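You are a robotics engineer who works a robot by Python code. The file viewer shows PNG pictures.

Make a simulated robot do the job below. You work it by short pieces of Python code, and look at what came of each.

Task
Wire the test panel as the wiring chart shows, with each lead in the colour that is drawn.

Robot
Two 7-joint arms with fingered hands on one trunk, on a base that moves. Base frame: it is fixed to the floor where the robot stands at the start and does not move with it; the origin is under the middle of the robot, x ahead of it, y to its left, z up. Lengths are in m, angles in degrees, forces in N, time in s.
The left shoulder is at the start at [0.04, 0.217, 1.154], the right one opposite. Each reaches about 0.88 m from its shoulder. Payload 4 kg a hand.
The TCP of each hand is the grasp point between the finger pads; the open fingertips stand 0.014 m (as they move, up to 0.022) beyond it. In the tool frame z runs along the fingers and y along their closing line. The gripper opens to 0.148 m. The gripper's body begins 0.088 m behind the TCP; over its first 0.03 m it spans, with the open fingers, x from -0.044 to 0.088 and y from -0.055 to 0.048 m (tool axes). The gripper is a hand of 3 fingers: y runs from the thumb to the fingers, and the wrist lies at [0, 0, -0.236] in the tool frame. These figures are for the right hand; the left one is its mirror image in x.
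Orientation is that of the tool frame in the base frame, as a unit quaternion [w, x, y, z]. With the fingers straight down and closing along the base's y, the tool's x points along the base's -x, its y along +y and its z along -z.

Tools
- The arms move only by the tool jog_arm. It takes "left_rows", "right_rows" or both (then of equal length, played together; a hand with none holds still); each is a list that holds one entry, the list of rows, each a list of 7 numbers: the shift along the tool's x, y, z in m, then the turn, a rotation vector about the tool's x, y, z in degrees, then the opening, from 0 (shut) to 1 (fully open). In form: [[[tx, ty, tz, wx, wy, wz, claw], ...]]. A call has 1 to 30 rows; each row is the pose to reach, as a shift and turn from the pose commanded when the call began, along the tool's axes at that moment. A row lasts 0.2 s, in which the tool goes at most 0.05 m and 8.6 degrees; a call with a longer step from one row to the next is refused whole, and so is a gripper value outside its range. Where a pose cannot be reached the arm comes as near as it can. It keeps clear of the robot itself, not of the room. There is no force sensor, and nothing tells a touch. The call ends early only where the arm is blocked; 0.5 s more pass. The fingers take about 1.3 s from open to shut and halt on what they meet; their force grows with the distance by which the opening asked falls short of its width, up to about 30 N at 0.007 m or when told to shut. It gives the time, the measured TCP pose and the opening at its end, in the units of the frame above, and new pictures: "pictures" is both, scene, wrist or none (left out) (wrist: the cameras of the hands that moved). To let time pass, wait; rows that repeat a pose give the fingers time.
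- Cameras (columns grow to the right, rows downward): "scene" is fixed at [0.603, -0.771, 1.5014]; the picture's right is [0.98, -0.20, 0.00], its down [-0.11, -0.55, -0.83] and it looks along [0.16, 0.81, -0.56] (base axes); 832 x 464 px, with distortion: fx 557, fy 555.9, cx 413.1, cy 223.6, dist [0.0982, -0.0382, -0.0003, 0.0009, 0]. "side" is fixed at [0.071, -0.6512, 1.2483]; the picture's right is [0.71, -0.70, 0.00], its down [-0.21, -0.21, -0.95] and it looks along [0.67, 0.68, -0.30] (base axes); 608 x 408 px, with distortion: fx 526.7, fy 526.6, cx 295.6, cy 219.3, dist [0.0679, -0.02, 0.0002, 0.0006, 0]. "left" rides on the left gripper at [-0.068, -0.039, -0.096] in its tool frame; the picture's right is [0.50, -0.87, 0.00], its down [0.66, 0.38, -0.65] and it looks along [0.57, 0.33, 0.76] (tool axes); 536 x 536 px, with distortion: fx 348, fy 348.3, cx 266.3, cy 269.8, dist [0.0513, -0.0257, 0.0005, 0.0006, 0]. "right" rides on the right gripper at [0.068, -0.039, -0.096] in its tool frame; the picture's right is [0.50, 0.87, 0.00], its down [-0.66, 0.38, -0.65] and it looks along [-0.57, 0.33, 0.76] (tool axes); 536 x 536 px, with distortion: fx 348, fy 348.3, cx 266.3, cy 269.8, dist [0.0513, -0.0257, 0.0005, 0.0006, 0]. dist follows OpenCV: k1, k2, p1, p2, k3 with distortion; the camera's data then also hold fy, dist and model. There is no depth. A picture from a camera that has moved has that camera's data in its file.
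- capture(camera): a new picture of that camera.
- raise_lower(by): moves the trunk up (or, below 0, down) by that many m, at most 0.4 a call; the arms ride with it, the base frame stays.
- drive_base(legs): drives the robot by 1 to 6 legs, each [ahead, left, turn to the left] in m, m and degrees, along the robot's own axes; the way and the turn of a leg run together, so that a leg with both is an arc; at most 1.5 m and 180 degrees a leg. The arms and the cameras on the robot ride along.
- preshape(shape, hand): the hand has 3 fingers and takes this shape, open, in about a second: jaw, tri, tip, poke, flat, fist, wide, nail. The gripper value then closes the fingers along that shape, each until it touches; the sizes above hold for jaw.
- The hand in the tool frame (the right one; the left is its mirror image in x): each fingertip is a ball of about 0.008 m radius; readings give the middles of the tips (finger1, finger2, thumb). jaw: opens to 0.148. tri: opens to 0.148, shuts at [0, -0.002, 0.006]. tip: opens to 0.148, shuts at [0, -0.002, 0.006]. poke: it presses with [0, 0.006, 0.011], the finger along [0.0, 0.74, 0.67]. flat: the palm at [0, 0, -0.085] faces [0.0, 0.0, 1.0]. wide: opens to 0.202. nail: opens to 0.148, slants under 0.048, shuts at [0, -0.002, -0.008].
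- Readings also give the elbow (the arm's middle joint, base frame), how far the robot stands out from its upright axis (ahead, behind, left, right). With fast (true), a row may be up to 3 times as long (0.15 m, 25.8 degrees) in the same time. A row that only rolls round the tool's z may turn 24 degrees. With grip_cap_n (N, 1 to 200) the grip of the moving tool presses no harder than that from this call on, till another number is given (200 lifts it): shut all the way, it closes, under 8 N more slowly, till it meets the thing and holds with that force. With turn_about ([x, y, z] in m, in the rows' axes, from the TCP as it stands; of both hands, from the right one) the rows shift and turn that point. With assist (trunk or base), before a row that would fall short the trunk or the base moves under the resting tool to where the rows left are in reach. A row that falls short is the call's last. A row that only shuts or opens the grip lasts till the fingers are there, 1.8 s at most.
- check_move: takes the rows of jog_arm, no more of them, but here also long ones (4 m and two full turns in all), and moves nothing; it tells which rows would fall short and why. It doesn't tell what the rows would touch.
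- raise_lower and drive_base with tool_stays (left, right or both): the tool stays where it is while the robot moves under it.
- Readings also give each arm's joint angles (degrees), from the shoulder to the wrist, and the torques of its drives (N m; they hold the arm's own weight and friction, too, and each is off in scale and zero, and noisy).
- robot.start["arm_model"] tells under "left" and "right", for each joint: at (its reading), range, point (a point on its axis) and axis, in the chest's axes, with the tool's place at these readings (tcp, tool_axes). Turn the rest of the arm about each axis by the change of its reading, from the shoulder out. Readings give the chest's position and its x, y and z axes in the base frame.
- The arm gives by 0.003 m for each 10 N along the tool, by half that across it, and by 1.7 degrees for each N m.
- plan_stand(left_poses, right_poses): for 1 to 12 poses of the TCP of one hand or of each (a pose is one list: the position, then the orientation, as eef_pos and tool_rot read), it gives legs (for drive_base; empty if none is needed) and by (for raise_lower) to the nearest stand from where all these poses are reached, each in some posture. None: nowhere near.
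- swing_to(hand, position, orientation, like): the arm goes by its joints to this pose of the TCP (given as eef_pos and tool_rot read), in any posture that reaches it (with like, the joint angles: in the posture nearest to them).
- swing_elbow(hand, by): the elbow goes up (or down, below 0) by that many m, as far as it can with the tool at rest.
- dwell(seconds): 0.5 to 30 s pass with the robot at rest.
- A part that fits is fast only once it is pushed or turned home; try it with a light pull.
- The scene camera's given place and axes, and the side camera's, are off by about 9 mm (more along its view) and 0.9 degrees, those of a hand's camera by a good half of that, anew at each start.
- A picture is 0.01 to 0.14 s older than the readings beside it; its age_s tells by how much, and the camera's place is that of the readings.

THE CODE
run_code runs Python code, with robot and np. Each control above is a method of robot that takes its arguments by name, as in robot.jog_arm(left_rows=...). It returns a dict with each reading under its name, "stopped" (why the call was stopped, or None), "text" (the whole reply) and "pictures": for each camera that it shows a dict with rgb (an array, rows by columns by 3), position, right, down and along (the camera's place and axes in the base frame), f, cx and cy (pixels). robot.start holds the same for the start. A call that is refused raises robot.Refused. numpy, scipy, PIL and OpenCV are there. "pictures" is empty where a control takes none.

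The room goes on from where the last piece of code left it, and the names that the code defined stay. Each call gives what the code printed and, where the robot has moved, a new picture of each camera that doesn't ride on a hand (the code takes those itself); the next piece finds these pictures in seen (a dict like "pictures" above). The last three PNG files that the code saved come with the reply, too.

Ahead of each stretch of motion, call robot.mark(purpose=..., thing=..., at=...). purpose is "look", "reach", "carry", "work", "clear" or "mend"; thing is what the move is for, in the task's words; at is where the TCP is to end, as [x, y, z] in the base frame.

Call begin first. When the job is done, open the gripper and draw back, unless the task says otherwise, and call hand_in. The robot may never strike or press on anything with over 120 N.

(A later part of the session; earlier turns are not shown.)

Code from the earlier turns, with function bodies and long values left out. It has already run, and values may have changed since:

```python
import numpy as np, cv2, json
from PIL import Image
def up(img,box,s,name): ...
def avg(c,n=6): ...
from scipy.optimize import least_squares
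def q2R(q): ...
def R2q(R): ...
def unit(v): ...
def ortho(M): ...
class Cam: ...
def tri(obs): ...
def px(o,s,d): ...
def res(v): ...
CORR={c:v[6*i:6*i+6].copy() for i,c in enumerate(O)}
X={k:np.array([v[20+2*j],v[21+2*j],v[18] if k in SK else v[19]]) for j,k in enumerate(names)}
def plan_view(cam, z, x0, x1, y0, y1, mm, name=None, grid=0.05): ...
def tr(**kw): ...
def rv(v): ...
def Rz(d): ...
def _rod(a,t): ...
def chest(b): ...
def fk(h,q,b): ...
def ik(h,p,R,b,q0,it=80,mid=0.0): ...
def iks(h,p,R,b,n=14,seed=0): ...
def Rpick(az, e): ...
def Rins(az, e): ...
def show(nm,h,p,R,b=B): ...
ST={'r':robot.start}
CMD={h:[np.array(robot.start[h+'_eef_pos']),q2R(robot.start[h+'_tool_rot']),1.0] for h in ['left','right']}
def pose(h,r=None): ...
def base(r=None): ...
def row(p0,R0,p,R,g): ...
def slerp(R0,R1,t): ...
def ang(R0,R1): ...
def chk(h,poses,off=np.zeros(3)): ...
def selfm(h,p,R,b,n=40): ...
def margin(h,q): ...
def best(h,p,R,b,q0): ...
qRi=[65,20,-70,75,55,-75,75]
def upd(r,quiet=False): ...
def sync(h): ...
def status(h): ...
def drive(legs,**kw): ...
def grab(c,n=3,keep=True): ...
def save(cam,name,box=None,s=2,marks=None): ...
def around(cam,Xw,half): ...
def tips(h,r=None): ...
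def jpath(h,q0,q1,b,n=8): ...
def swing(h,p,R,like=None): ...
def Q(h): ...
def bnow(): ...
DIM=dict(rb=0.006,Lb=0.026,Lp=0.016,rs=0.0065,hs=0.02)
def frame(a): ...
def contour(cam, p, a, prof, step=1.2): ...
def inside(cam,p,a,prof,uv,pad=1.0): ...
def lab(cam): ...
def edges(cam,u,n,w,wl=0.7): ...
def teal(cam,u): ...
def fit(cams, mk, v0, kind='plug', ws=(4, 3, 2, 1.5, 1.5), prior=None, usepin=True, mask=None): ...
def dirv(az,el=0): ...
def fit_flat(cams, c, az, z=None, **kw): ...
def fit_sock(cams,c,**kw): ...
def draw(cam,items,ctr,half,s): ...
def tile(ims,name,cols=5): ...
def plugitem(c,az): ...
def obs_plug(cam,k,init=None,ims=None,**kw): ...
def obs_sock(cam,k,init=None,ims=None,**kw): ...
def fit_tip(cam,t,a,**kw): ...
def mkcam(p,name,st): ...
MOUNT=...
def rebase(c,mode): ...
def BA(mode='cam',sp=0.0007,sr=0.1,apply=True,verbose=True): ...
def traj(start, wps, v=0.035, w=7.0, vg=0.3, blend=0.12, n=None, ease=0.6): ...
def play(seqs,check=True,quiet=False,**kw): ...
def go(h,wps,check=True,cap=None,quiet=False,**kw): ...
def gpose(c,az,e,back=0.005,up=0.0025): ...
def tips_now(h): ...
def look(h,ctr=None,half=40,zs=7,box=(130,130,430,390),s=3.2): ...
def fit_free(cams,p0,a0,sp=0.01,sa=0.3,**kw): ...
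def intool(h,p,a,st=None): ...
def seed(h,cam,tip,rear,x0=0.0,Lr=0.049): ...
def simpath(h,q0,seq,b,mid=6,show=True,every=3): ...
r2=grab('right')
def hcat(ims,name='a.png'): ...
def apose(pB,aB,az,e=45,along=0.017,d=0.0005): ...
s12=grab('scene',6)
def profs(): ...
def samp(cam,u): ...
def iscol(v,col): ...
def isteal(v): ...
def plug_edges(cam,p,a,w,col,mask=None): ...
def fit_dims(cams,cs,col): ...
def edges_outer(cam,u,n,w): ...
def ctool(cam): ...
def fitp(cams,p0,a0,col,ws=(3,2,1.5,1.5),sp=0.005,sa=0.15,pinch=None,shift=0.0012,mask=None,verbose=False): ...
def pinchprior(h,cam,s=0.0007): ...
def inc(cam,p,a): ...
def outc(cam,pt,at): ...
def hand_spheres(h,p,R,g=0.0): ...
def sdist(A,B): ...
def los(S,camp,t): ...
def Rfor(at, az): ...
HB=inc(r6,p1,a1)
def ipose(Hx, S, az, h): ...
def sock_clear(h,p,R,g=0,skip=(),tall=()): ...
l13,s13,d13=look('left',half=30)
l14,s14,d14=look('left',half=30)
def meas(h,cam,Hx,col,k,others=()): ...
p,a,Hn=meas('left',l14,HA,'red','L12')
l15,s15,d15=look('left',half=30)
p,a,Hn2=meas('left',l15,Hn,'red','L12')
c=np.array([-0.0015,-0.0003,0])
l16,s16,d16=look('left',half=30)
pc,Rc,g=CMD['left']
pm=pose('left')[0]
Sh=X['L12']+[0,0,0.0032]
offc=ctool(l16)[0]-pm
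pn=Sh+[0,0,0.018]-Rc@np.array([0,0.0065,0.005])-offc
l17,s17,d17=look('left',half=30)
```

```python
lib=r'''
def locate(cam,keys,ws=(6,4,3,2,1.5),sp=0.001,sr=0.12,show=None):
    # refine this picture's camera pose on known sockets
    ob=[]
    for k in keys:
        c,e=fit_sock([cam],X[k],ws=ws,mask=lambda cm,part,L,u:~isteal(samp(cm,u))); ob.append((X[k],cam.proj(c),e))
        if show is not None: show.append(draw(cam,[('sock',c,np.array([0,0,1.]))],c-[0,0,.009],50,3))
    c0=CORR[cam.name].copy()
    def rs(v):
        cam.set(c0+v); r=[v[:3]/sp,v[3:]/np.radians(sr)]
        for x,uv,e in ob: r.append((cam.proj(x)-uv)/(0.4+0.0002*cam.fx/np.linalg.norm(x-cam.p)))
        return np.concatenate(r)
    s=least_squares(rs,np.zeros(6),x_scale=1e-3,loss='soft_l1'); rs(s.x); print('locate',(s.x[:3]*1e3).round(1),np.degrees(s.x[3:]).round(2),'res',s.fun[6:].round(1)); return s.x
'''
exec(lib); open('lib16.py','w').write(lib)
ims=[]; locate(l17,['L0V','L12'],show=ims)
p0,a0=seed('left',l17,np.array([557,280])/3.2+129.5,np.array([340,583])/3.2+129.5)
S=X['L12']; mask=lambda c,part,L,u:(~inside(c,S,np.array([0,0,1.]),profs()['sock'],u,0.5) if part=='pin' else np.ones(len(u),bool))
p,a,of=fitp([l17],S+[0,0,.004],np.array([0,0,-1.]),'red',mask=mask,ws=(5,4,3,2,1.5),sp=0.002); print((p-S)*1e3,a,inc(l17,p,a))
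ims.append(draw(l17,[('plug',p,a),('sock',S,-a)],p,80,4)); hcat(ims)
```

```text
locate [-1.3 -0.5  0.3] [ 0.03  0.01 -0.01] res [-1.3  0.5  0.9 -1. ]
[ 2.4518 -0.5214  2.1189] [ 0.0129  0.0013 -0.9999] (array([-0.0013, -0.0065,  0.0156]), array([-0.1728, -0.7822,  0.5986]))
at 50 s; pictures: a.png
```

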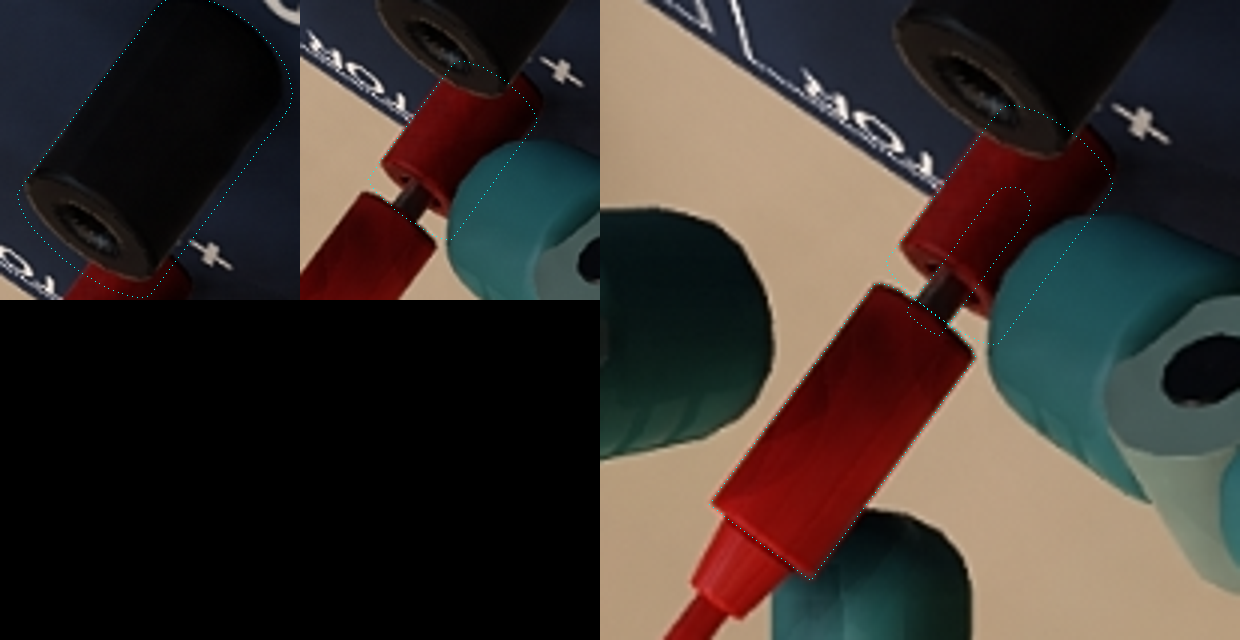

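```python
pc,Rc,g=CMD['left']; pc2=pc+[0,0,0.002]
play({'left':[(pc2,Rc,0.10),(pc2,Rc,0.05),(pc2,Rc,0.02),(pc2,Rc,0.02)]},check=False,grip_cap_n=200)
l18,s18,d18=look('left',half=30); print(tips_now('left'))
```

```text
left joints allow a turn about the tool's z of : [90.0, -360.0]
left t 51.3 p [0.9297 0.0281 0.8795] err mm [ 0.8  1.6 -0.8] deg 0.28 gap 0.0082 q [  81.    9. -100.   70. -149.   39. -147.] elb [0.6197, 0.3642, 1.0939]
   tips [[-0.0108, 0.006, 0.0056], [0.0117, 0.006, 0.0065], [0.0, -0.0104, 0.0054]] tau [14.09, -0.86, 8.23, 0.38, -0.64, -0.47, 0.12]
[[-0.0106  0.0057  0.0064]
 [ 0.0119  0.0064  0.006 ]
 [ 0.0005 -0.0106  0.0051]]
at 51 s; pictures: scene, side, a.png
```

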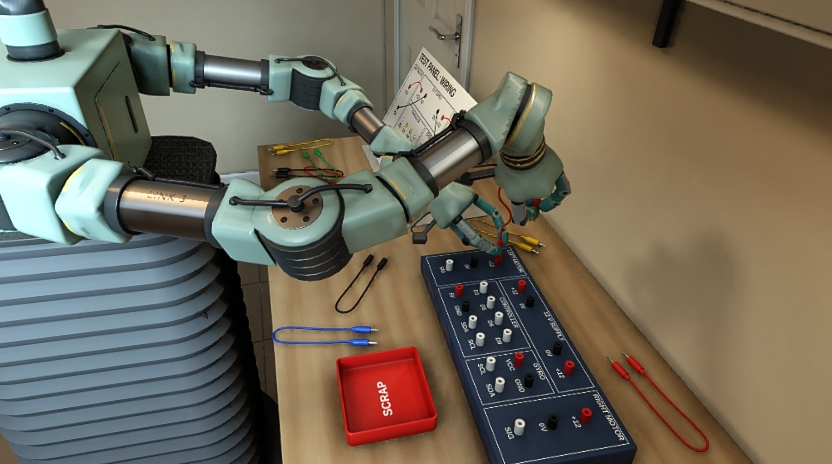

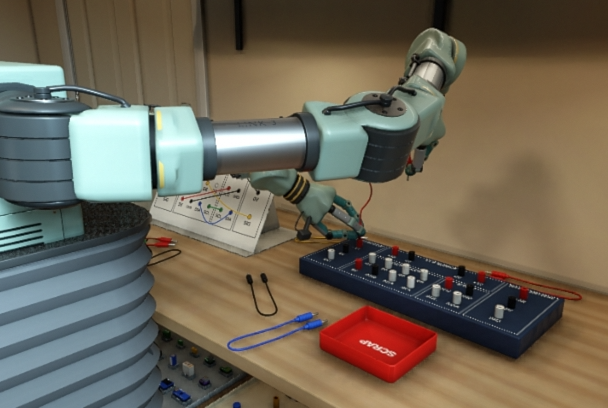

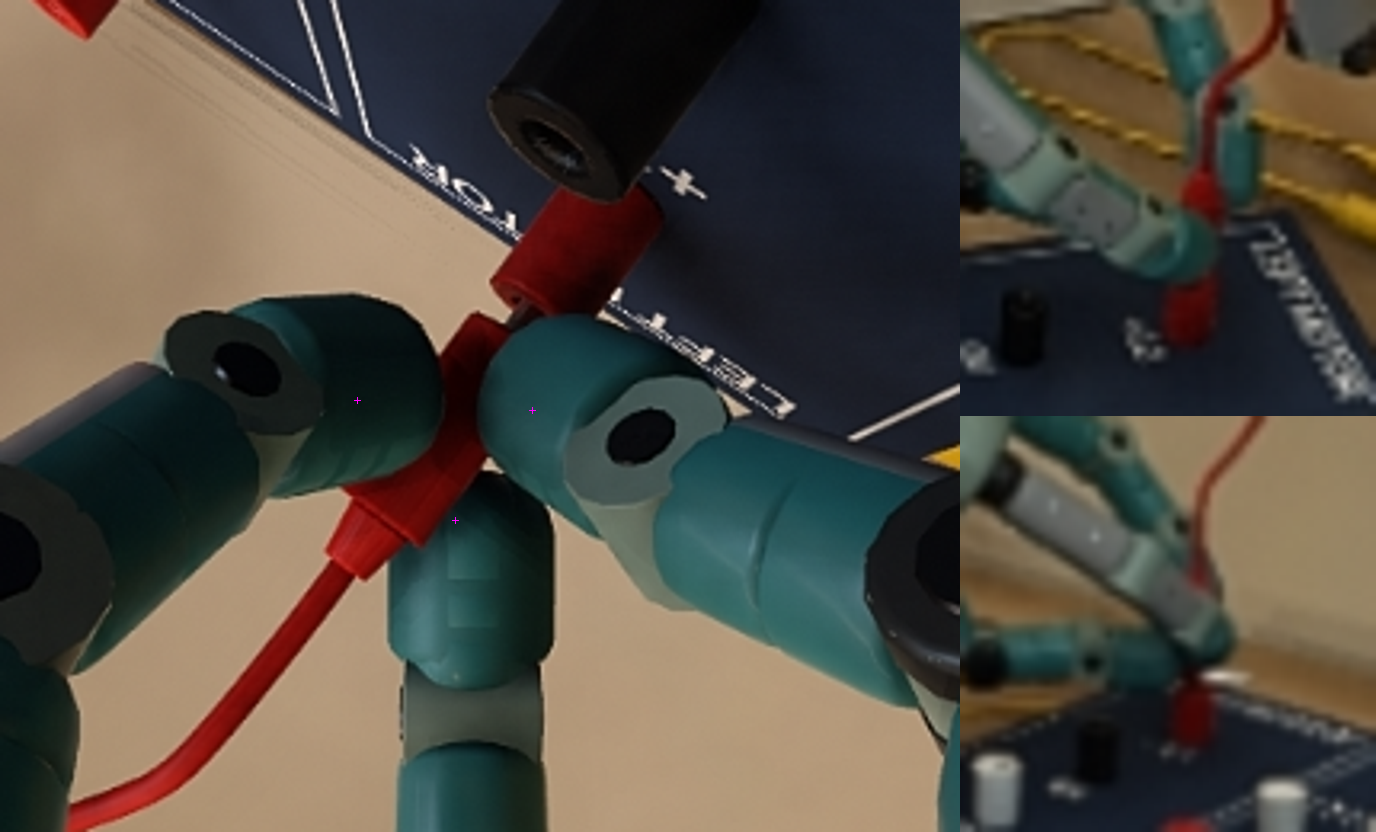

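```python
pc,Rc,g=CMD['left']
robot.mark(purpose='work',thing='push the red plug home in left motor +12',at=[float(v) for v in pc-[0,0,.0045]])
play({'left':[(pc+[0,0,-z],Rc,0.01) for z in (0.002,0.005,0.008,0.0105,0.012)]},check=False)
l19,s19,d19=look('left',half=30)
```

```text
left joints allow a turn about the tool's z of : [90.0, -360.0]
left t 53.0 p [0.9289 0.0282 0.8744] err mm [-0.   1.7  6.1] deg 0.42 gap 0.0077 q [  80.    9. -100.   70. -150.   38. -146.] elb [0.6163, 0.3652, 1.0862]
   tips [[-0.0096, 0.0083, 0.0059], [0.0102, 0.0053, 0.0046], [-0.0002, -0.0052, 0.0036]] tau [8.87, -1.58, 3.52, 0.33, 0.55, 0.04, 0.09]
at 53 s; pictures: scene, side, a.png
```

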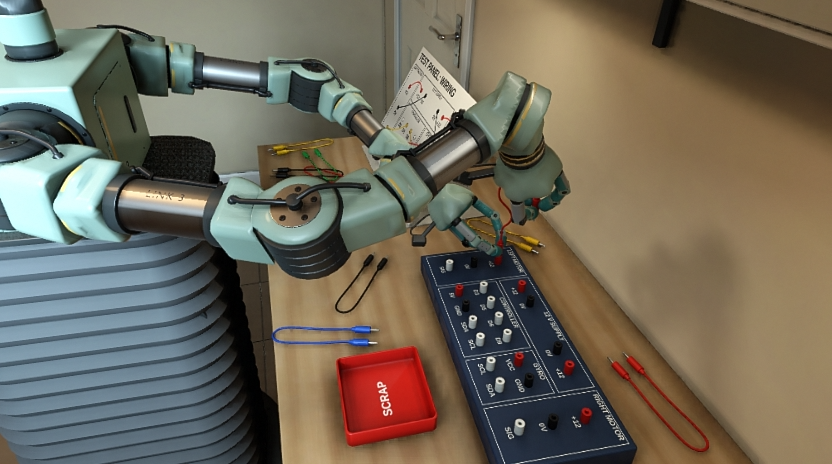

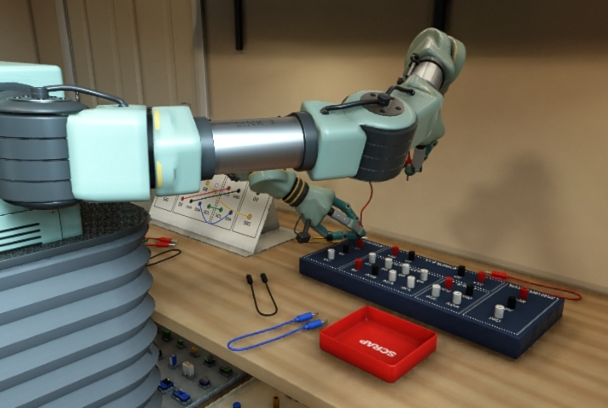

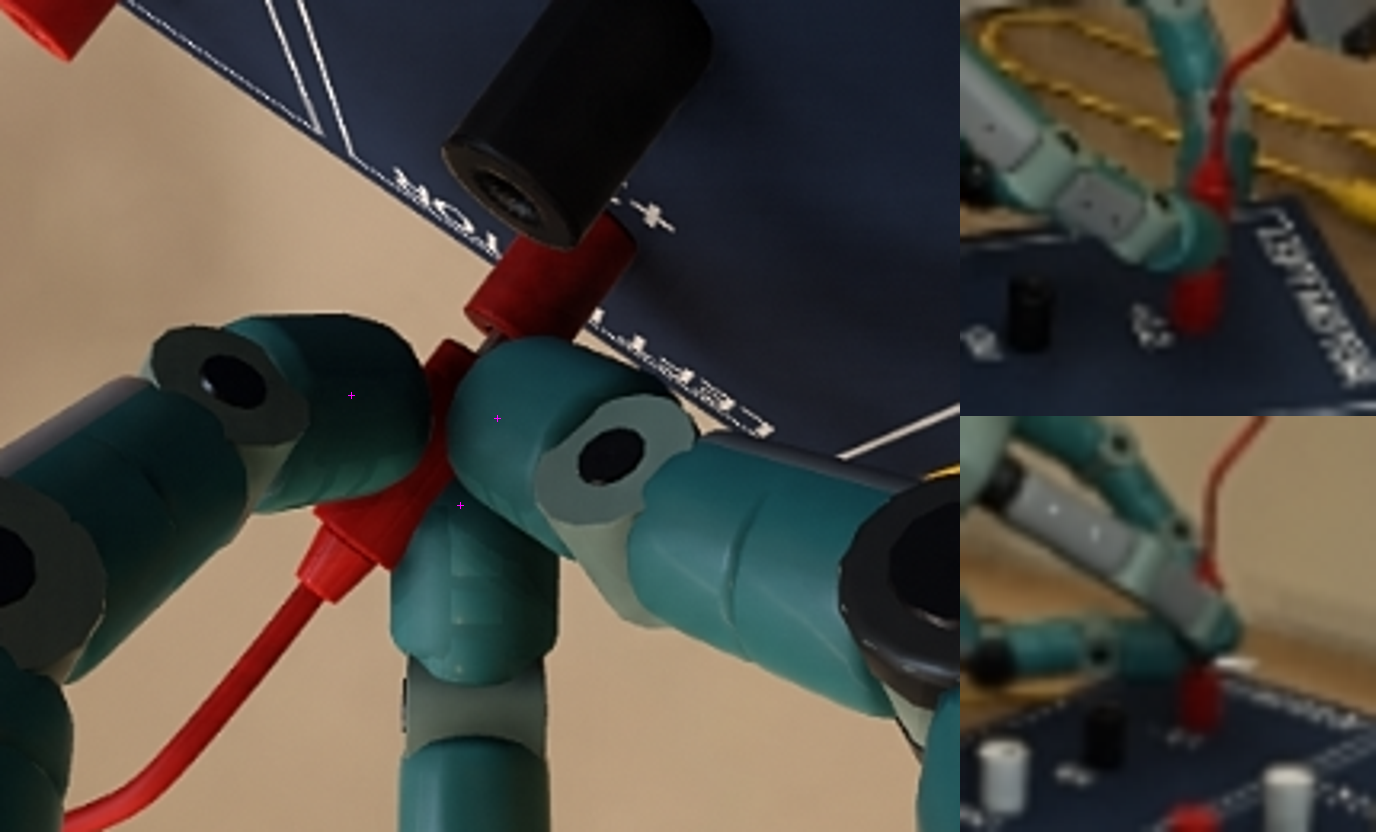

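```python
pc,Rc,g=CMD['left']
play({'left':[(pc+[0,-0.0005,-z],Rc,0.0) for z in (0.001,0.003,0.005)]},check=False)
l20,s20,d20=look('left',half=30)
def force(h,tau0,r=None):
    r=r or ST['r']; p,R,pts,axs=fk(h,r[h+'_joint angles'],bnow()); J=np.cross(axs,p-pts); d=np.array(r[h+'_joint torques'])-tau0
    w=1/np.array([.5,.6,.4,.4,.12,.12,.1]); F=np.linalg.lstsq(J*w[:,None],-d*w,rcond=None)[0]; return F
tau0=np.array(l17.st['left_joint torques'])
for c in (l14,l15,l16,l18,l19,l20): print(c.id,force('left',tau0,c.st))
```

```text
left joints allow a turn about the tool's z of : [90.0, -360.0]
left t 54.2 p [0.9287 0.0276 0.8708] err mm [-0.2  1.6  7.5] deg 0.58 gap 0.008 q [  79.    9. -100.   69. -150.   37. -146.] elb [0.6201, 0.3601, 1.0813]
   tips [[-0.0085, 0.0062, 0.0042], [0.0099, 0.002, 0.0043], [-0.0007, -0.0042, 0.0015]] tau [9.16, -1.54, 3.35, 0.01, 0.55, 0.14, 0.18]
53 [-0.9068 -0.1076  2.4922]
56 [ 1.5039 -0.5999  7.3779]
59 [ 3.1805 -0.9263  6.8283]
65 [-1.0479  0.5142 -0.0302]
68 [-1.3003  2.7507  9.7067]
71 [-1.5044  2.3829  9.7562]
at 54 s; pictures: scene, side, a.png
```

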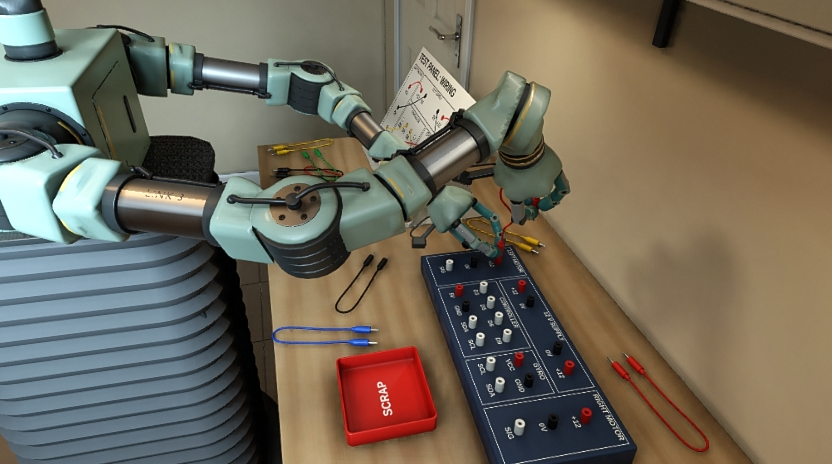

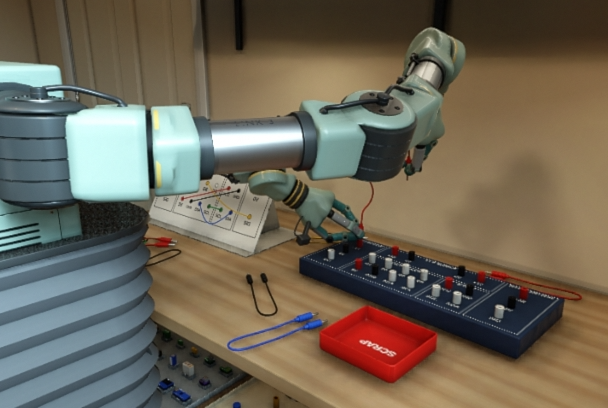

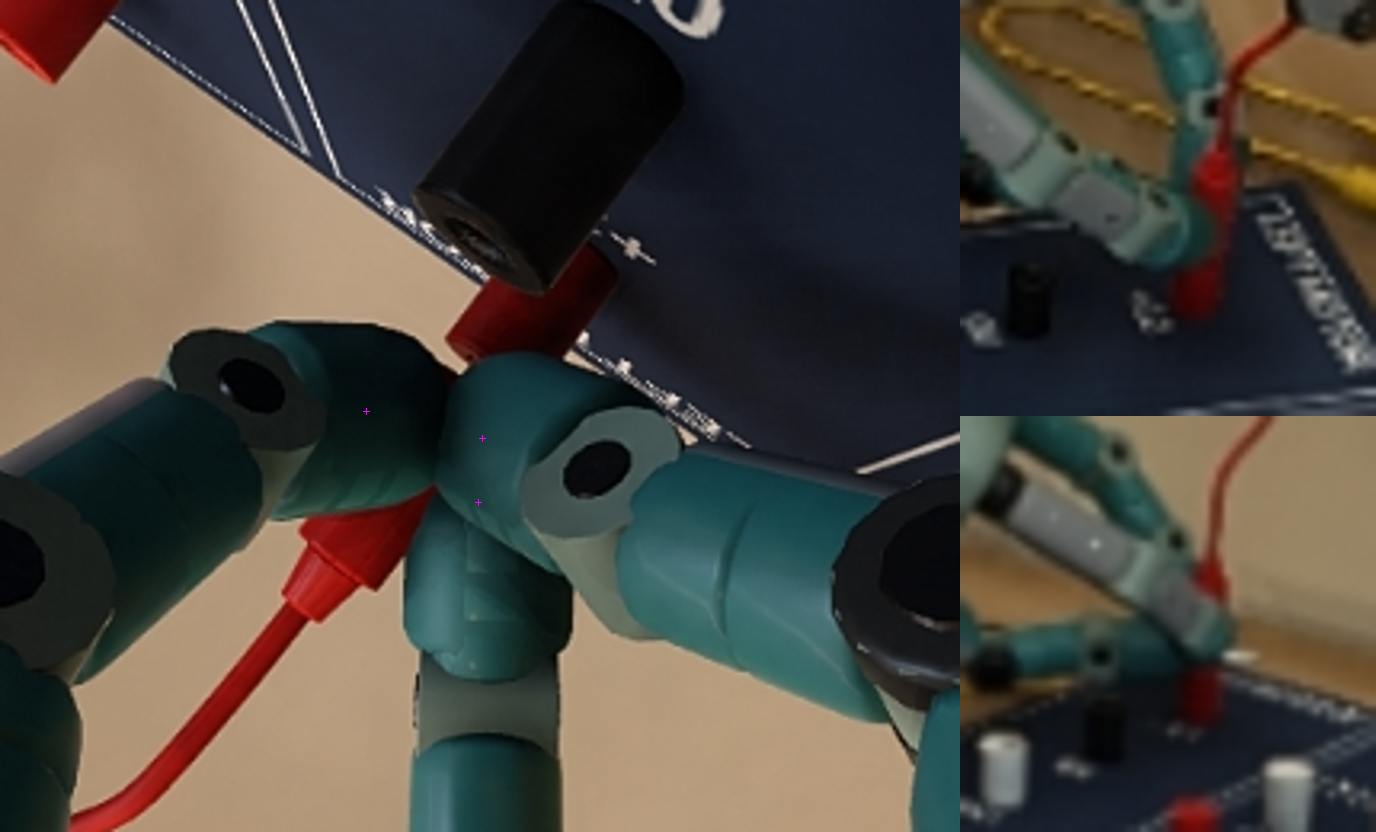

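```python
pc,Rc,g=CMD['left']; pm=pose('left')[0]; pc17=pc2-[0,0,0.002]
pt=pc17+Rc@np.array([0.0039,0.0118,-0.0079]); print(pt-pm)
robot.mark(purpose='mend',thing='push the red plug home in left motor +12',at=[float(v) for v in pt-[0,0,.005]])
play({'left':[(pm+[0,0,-0.002],Rc,0.06),(pm+[0,0,.003],Rc,0.13),(0.5*pm+0.5*pt,Rc,0.14),(pt,Rc,0.12),(pt,Rc,0.06),(pt,Rc,0.01),(pt,Rc,0.0)]},check=False)
l21,s21,d21=look('left',half=30); print(force('left',tau0))
```

```text
[ 0.0016 -0.0007  0.0221]
left joints allow a turn about the tool's z of : [90.0, -360.0]
left t 56.4 p [0.9292 0.0279 0.8921] err mm [-1.1  1.  -0.8] deg 0.24 gap 0.0111 q [  83.    9. -101.   72. -148.   39. -147.] elb [0.6226, 0.3656, 1.1023]
   tips [[-0.0077, 0.0049, 0.004], [0.0076, 0.004, 0.0042], [0.0006, -0.0095, 0.0032]] tau [13.31, -0.69, 7.38, -0.35, -0.26, -0.35, 0.09]
[-1.7423  0.7746  2.0374]
at 56 s; pictures: scene, side, a.png
```

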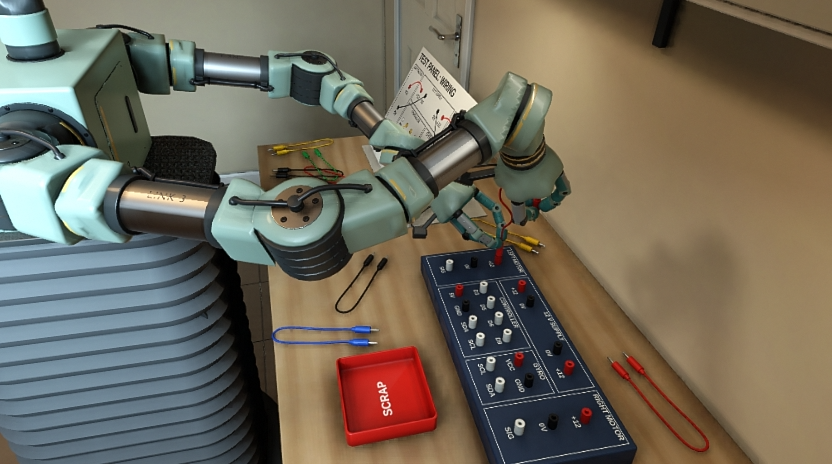

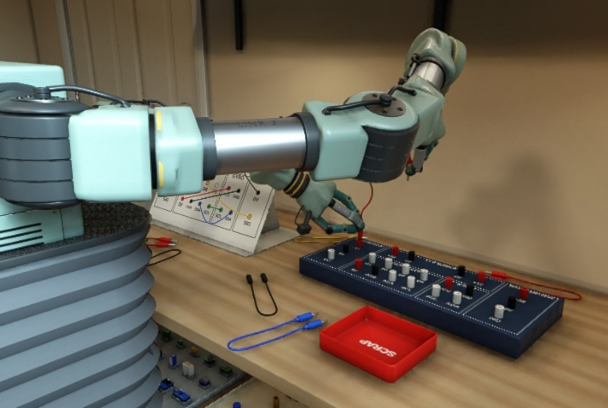

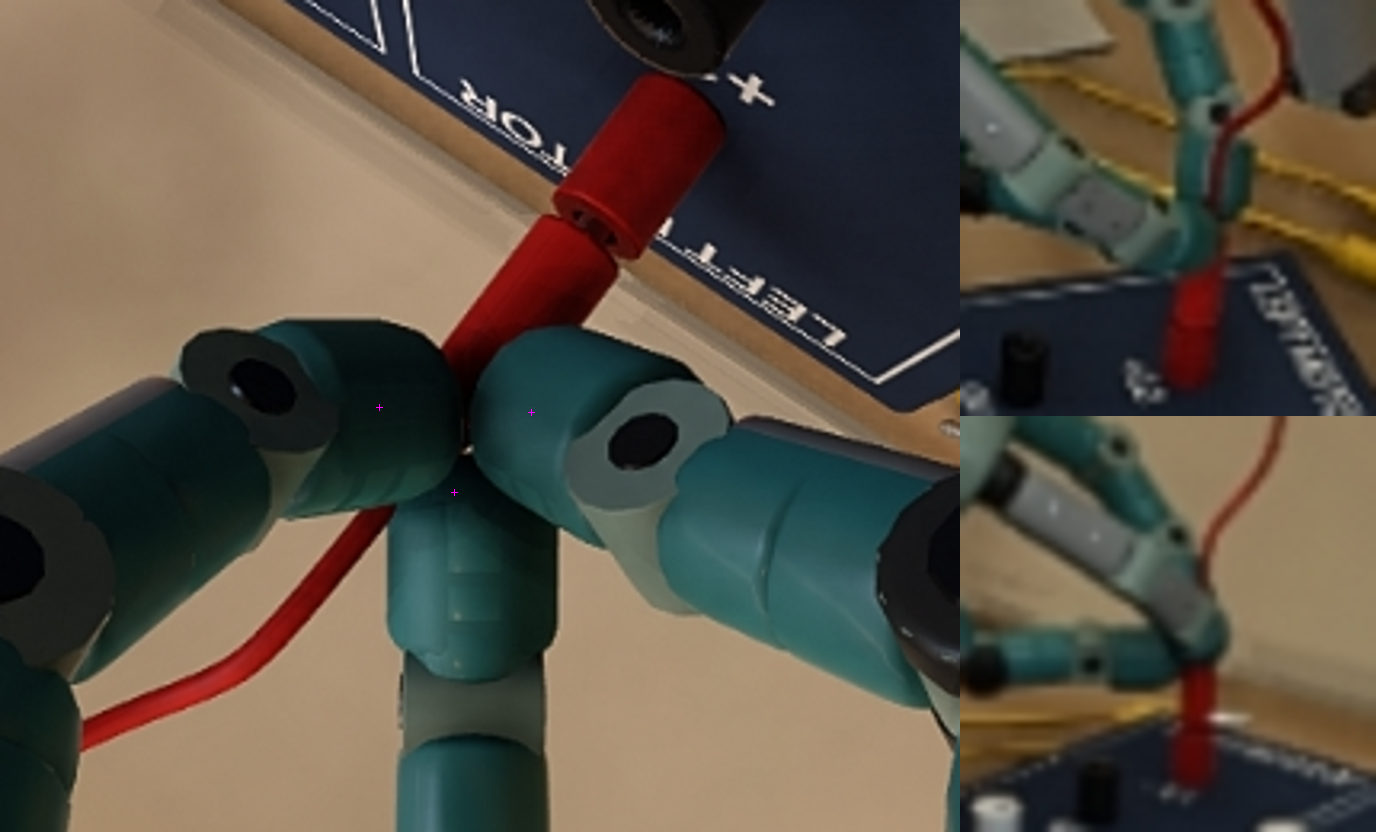

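```python
pc,Rc,g=CMD['left']
robot.mark(purpose='work',thing='push the red plug home in left motor +12',at=[float(v) for v in pc-[0,0,.005]])
play({'left':[(pc+[0,0,-z],Rc,0.0) for z in (0.003,0.006,0.009,0.012)]},check=False)
l22,s22,d22=look('left',half=30); print(force('left',tau0))
```

```text
left joints allow a turn about the tool's z of : [90.0, -360.0]
left t 57.5 p [0.9299 0.0264 0.8882] err mm [-0.4 -0.5  7.3] deg 0.53 gap 0.0099 q [  82.    9. -101.   71. -148.   38. -147.] elb [0.6211, 0.3665, 1.0995]
   tips [[-0.0087, 0.0077, 0.0039], [0.0082, 0.0053, 0.0039], [-0.0001, -0.007, 0.002]] tau [8.96, -0.79, 3.13, -1.19, 0.46, 0.37, 0.13]
[-4.9183  2.6064 11.3664]
at 58 s; pictures: scene, side, a.png
```

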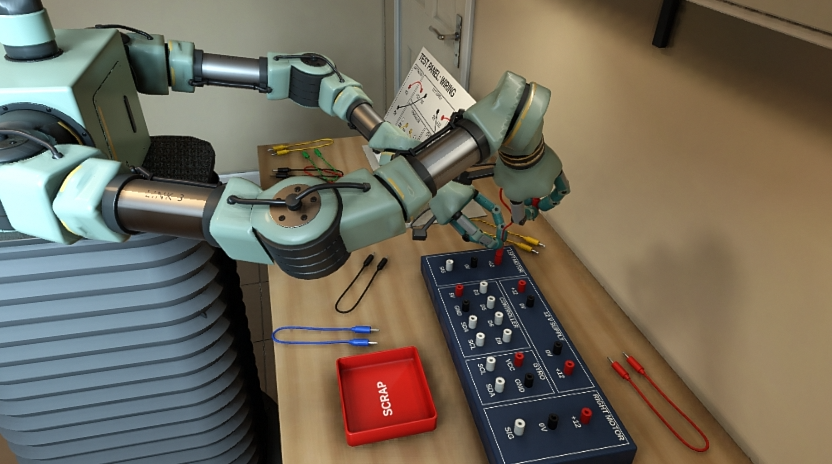

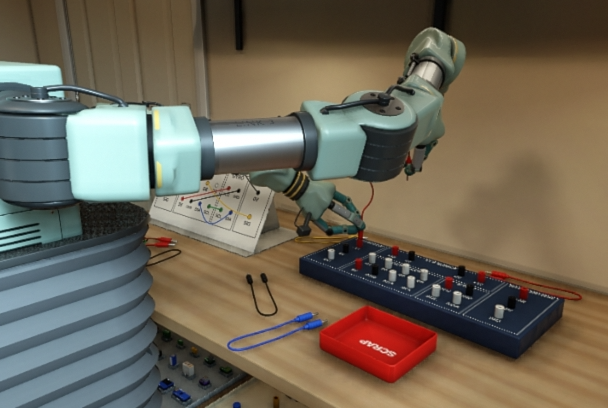

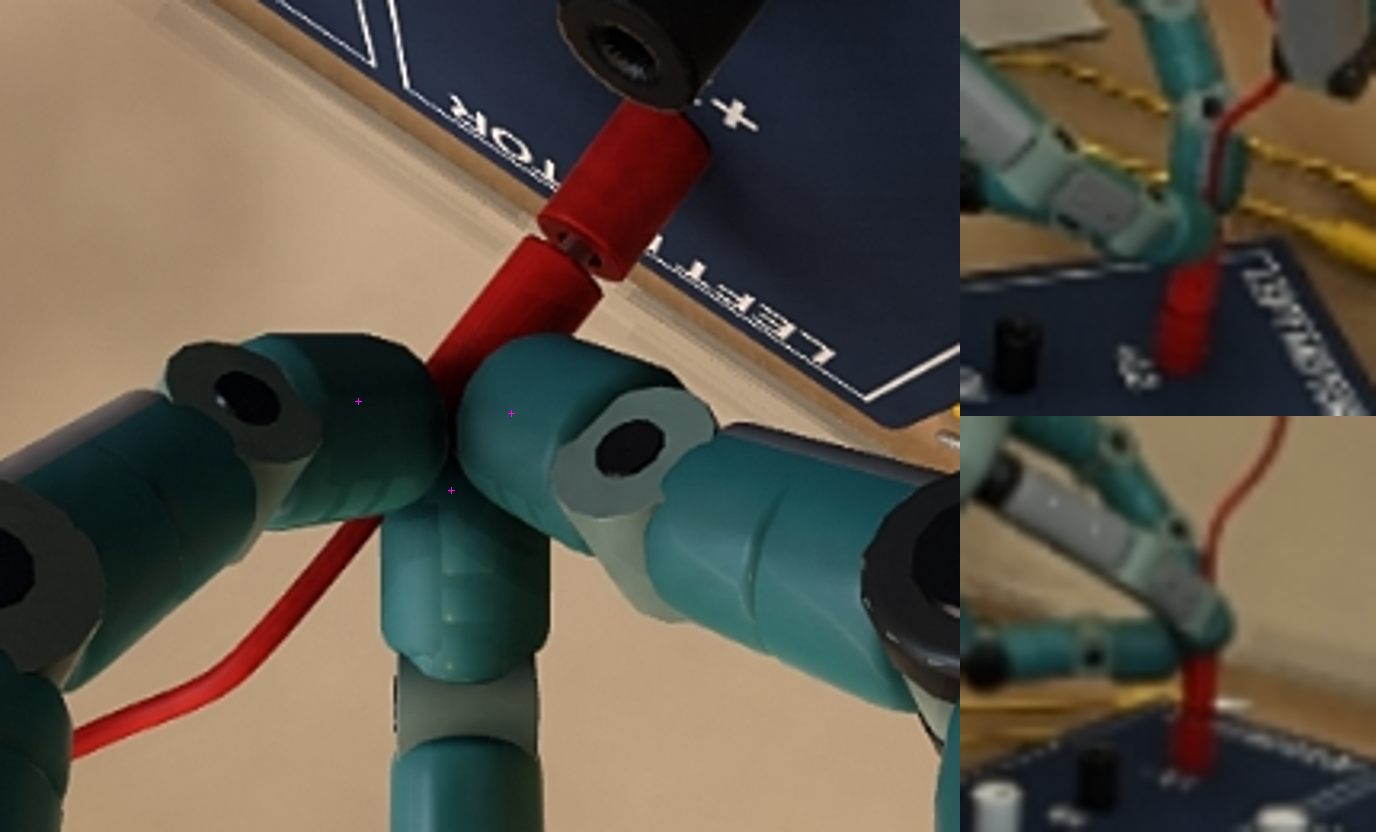

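```python
lib=r'''
def gradmag(cam):
    if not hasattr(cam,'_g'):
        L=cv2.GaussianBlur(lab(cam)*np.float32([.7,1,1]),(0,0),0.8)
        cam._g=(np.stack([cv2.Sobel(L,cv2.CV_32F,1,0,ksize=3),cv2.Sobel(L,cv2.CV_32F,0,1,ksize=3)],-1)/8)
    return cam._g
def coarse(cam,u,n,R=12):
    G=gradmag(cam); H,W=G.shape[:2]; best=(-1,0,0)
    for dy in range(-R,R+1):
        for dx in range(-R,R+1):
            x=np.clip(np.round(u[:,0]+dx).astype(int),0,W-1); y=np.clip(np.round(u[:,1]+dy).astype(int),0,H-1)
            s=np.sqrt(np.linalg.norm(np.einsum('ncd,nd->nc',G[y,x],n),axis=1)).mean()*(1-0.12*(dx*dx+dy*dy)/R/R)
            if s>best[0]: best=(s,dx,dy)
    return np.array(best[1:],float)
UP=np.array([0,0,1.])
def sock_uv(cam,k,R=12,occ=None):
    # pixel of the socket's top centre, found by its outline
    S=X[k]; L,u,n=contour(cam,S,UP,profs()['sock']); d=coarse(cam,u,n,R); sc=np.linalg.norm(S-cam.p)/cam.fx
    def mask(cm,part,L,u):
        m=~isteal(samp(cm,u))
        if occ is not None: m&=~occ(u)
        return m
    mk=lambda v:(S+cam.R[:,:2]@v,UP); v0=np.linalg.solve(np.array([(cam.proj(S+cam.R[:,i]*1e-3)-cam.proj(S))/1e-3 for i in (0,1)]).T,d)
    v,e=fit([cam],mk,v0,kind='sock',ws=(2.5,2,1.5),mask=mask); return cam.proj(mk(v)[0]),mk(v)[0],e
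def locate(cam,keys,sp=0.0012,sr=0.1,show=None,R=12):
    cam.set(CORR[cam.name]); ob=[]
    for k in keys:
        uv,c,e=sock_uv(cam,k,R); ob.append((k,uv))
        if show is not None: show.append(draw(cam,[('sock',c,UP)],c-[0,0,.009],50,3))
    c0=CORR[cam.name].copy()
    def rs(v):
        cam.set(c0+v); r=[v[:3]/sp,v[3:]/np.radians(sr)]
        for i,(k,uv) in enumerate(ob): r.append((cam.proj(X[k])-uv)/((0.3+0.0003*cam.fx/np.linalg.norm(X[k]-cam.p))*(0.3 if i==0 else 1)))
        return np.concatenate(r)
    s=least_squares(rs,np.zeros(6),x_scale=1e-3,loss='soft_l1'); rs(s.x); print('locate',(s.x[:3]*1e3).round(1),np.degrees(s.x[3:]).round(2),'res',s.fun[6:].round(1)); return ob
def seated(cam,k,col,g0=0.003,others=()):
    # plug standing in socket k: gap and lean
    S=X[k]; mask=lambda c,part,L,u:((~inside(c,S,UP,profs()['sock'],u,0.5)) if part=='pin' else np.ones(len(u),bool))
    mk=lambda v:(S-[0,0,.006]+unit([v[1]*.02,v[2]*.02,1])*(0.006+v[0]*1e-3),-unit([v[1]*.02,v[2]*.02,1])); v=np.array([g0*1e3,0,0])
    for w in (6,4,3,2,1.5):
        p,a1=mk(v); F1=frame(a1); cams=[cam]+list(others); ed=[plug_edges(c,p,a1,w if c.name in MOUNT else 1.5,col,mask) for c in cams]
        def rs(v):
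            p,a=mk(v); M=rv(np.cross(a1,a))@F1; r=[v[1:]/4]
            for c,E in zip(cams,ed):
                for part,L,e,n,wt in E:
                    x=(np.sum((c.proj(p+L@M.T)-e)*n,1)-0.25)*wt/(0.5 if w<4 else 1.5); r.append(np.sign(x)*np.sqrt(np.log1p(x*x)))
            return np.concatenate(r)
        v=least_squares(rs,v).x
    print(k,'gap mm',round(v[0],1),'lean deg x,y',(v[1:]*1.15).round(1)); return mk(v)
'''
exec(lib); open('lib17.py','w').write(lib)
pc,Rc,g=CMD['left']; bk=-dirv(-32)
play({'left':[(pc+bk*z,Rc,0.0) for z in (0.0015,0.003,0.003)]},check=False)
l23,s23,d23=look('left',half=30); print(force('left',tau0))
ims=[]
for c,s,d in [(l17,s17,d17),(l21,s21,d21),(l22,s22,d22),(l23,s23,d23)]:
    locate(c,['L12','L0V'] if c is l17 else ['L12']); p,a=seated(c,'L12','red',others=(s,d)); ims.append(draw(c,[('plug',p,a),('sock',X['L12'],UP)],p,50,4))
hcat(ims,'b.png')
```

```text
left joints allow a turn about the tool's z of : [90.0, -360.0]
left t 58.4 p [0.9281 0.0289 0.8851] err mm [0.4 0.4 4.2] deg 0.67 gap 0.0099 q [  81.    9. -100.   71. -149.   39. -146.] elb [0.6179, 0.3641, 1.0952]
   tips [[-0.0069, 0.0085, 0.0034], [0.0082, 0.0059, 0.0044], [-0.0007, -0.0077, 0.004]] tau [9.33, 0.27, 3.07, 0.19, 0.56, 0.49, 0.12]
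[ 1.7641 -1.4589  7.9395]
locate [-1.  -0.8  0.8] [ 0.03  0.01 -0.01] res [ 0.3 -0.4 -2.9  3.5]
L12 gap mm 1.8 lean deg x,y [ 2.4 -0.9]
locate [-1.6 -1.5 -0.1] [ 0.02 -0.02 -0.01] res [-0.1 -0.1]
L12 gap mm 2.0 lean deg x,y [ 2.8 -0.7]
locate [-0.5 -1.2 -0.1] [ 0.01 -0.01 -0.  ] res [-0.  -0.1]
L12 gap mm 1.8 lean deg x,y [ 4.2 -1.7]
locate [-0.7 -0.8 -0. ] [ 0.01 -0.01 -0.  ] res [-0.1 -0.1]
L12 gap mm 0.4 lean deg x,y [ 4.5 -1.8]
at 58 s; pictures: scene, side, a.png, b.png
```

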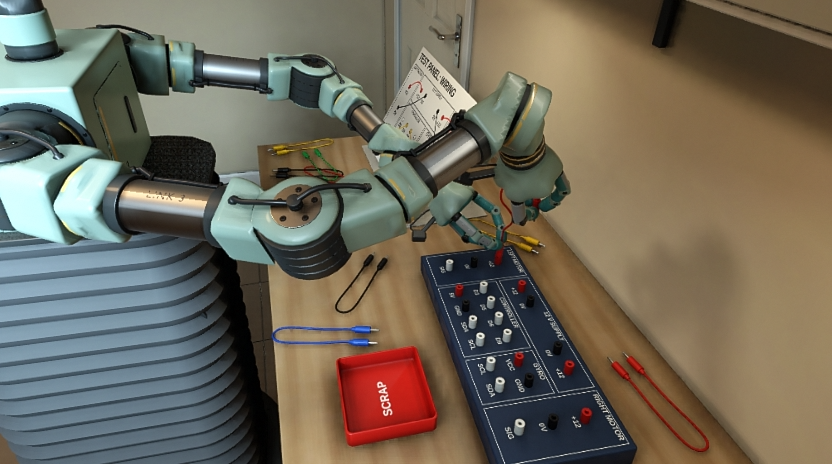

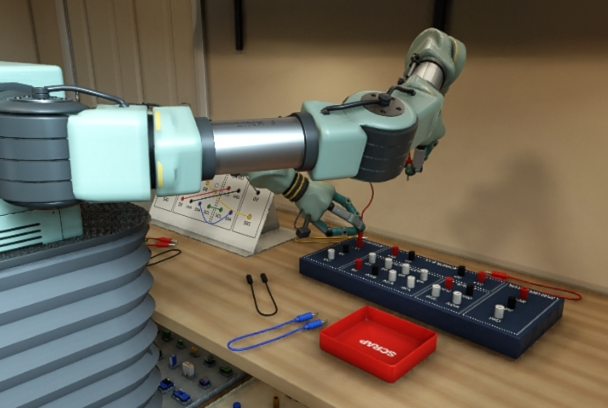

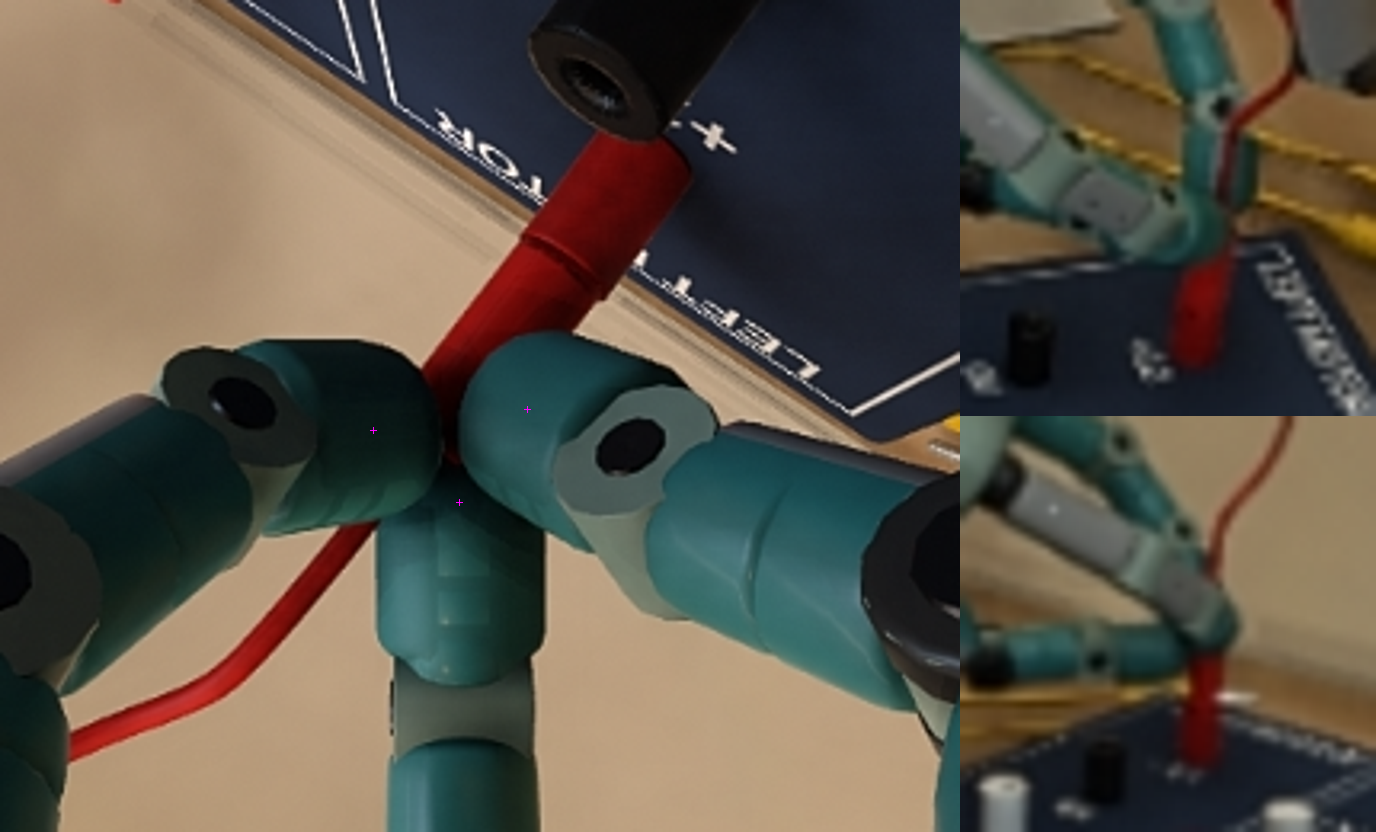

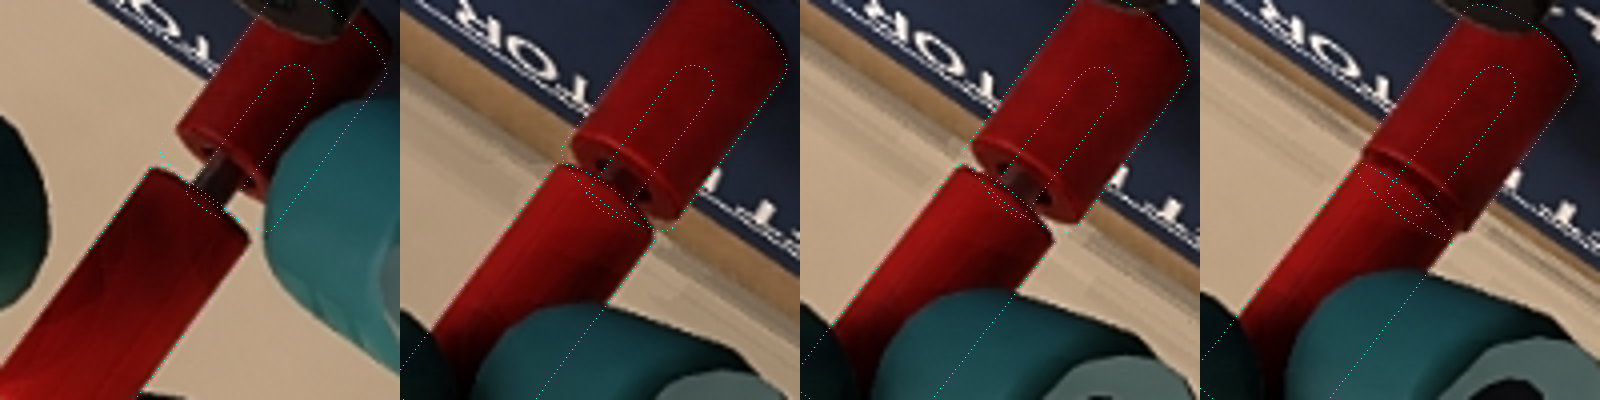

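```python
# socket height check on the earlier clean pictures
for hs in (0.016,0.017,0.0175,0.018):
    DIM['hs']=hs; print(hs,[round(sock_uv(c,k)[2],2) for c,k in [(l13,'L12'),(l13,'SL12'),(r2,'SDA'),(r2,'SCL'),(r2,'D3')]])
DIM['hs']=0.018
r8=grab('right'); p0,a0=outc(r8,*HB); p1,a1,_=fitp([r8],p0,a0,'red',pinch=pinchprior('right',r8),ws=(5,4,3,2,1.5)); HB2=inc(r8,p1,a1); print(HB,HB2)
Image.fromarray(draw(r8,[('plug',p1,a1)],p1-a1*.006,70,4)).save('a.png')
pc,Rc,g=CMD['left']; bk=-dirv(-35)
pK,RK=gpose(X['K2b'],191,50); preK=pK+[0.02,0,0.085]
sl=[(pc+[0,0,.003],Rc,0.08),(pc+[0,0,.005],Rc,0.17)]
sl+=traj(sl[-1],[(pc+bk*0.04+[0,0,.015],Rc,0.2),(np.array([0.80,0.12,0.97]),slerp(Rc,RK,0.25),0.2),(np.array([0.66,0.27,0.96]),slerp(Rc,RK,0.7),0.18),(preK,RK,0.16)])
print(len(sl),ang(Rc,RK),simpath('left',Q('left'),sl,bnow(),every=4)); print(chk('left',[x[:2] for x in sl[1::2]+[sl[-1]]])['text'])
for az in [0,10,20,30,45]:
    p,R=ipose(HB2,X['SL12'],az,-0.016); print(az,sock_clear('right',p,R,0.15,['SL12'],['L12']),los(hand_spheres('right',p,R)[:6],s12.p,X['SL12']+[0,0,.01]),best('right',p,R,bnow(),qRi))
```

```text
0.016 [0.2, 0.24, 0.24, 0.16, 0.2]
0.017 [0.22, 0.25, 0.22, 0.21, 0.27]
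0.0175 [0.25, 0.25, 0.16, 0.17, 0.24]
0.018 [0.34, 0.31, 0.12, 0.11, 0.19]
(array([ 0.0004, -0.0041,  0.017 ]), array([ 0.0095, -0.5448,  0.8385])) (array([ 0.0002, -0.0027,  0.0178]), array([ 0.0137, -0.5325,  0.8463]))
0 [  82.    9. -102.   69. -147.   37. -146.] e 0.0 tcp [0.93 0.03 0.88] wr [0.77 0.14 1.02] el [0.62 0.36 1.1 ]
4 [  87.   16. -105.   86. -151.   45. -139.] e 0.0 tcp [0.88 0.06 0.9 ] wr [0.73 0.16 1.05] el [0.62 0.41 1.13]
8 [ 104.   22. -108.  101. -121.   63. -142.] e 0.0 tcp [0.8  0.12 0.97] wr [0.7  0.19 1.17] el [0.6  0.44 1.23]
12 [ 109.   29. -110.  103.  -98.   80. -150.] e 0.0 tcp [0.71 0.21 0.96] wr [0.7  0.25 1.2 ] el [0.58 0.49 1.26]
16 [ 107.   36. -114.  102.  -87.   96. -154.] e 0.0 tcp [0.63 0.29 0.94] wr [0.72 0.31 1.16] el [0.56 0.53 1.23]
20 [  99.   40. -116.  100.  -84.  104. -154.] e 0.0 tcp [0.58 0.32 0.91] wr [0.72 0.35 1.09] el [0.55 0.55 1.19]
21 [  98.   41. -117.   99.  -84.  105. -154.] e 0.0 tcp [0.57 0.33 0.9 ] wr [0.72 0.35 1.08] el [0.55 0.55 1.19]
22 109.16840536622199 (np.float64(11.496877476304292), array([  98.0417,   40.9374, -116.5314,   99.4862,  -83.6094,  105.0221, -153.9872]))
every row is in reach
left fingertips at the last pose, as now bent (base frame): [[0.575, 0.319, 0.895], [0.57, 0.334, 0.896], [0.562, 0.324, 0.905]]
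0 ([(0.008, 'D3'), (0.015, 'SL0V')], 0.0103) 0.034077966879095326 (np.float64(46.6122584555868), array([ 70.7411,  23.6123, -67.4142,  68.9329,  72.0588, -86.1968,  66.2657]))
10 ([(0.0131, 'D3'), (0.0138, 'D5')], 0.0103) 0.025562899323562524 (np.float64(48.64361130241163), array([ 70.2753,  25.6436, -66.1811,  68.5999,  75.677 , -81.3399,  51.7801]))
20 ([(0.0106, 'D5'), (0.018, 'SL0V')], 0.0103) 0.016455798323846416 (np.float64(49.75908681083631), array([ 69.9222,  26.7591, -64.4324,  66.4005,  80.8547, -77.9804,  36.1104]))
30 ([(0.0111, 'D5'), (0.0186, 'SL0V')], 0.0103) 0.007178808810491821 (np.float64(49.736534993640106), array([ 69.6397,  26.7365, -61.7937,  62.2479,  87.175 , -77.0223,  19.6713]))
45 ([(0.0128, 'SL0V'), (0.0185, 'D5')], 0.0103) -0.00544312906098901 (np.float64(46.88633844346211), array([ 69.4867,  23.8863, -54.6951,  51.7165,  96.0765, -81.6343,  -4.9272]))
at 58 s; pictures: scene, side, a.png
```

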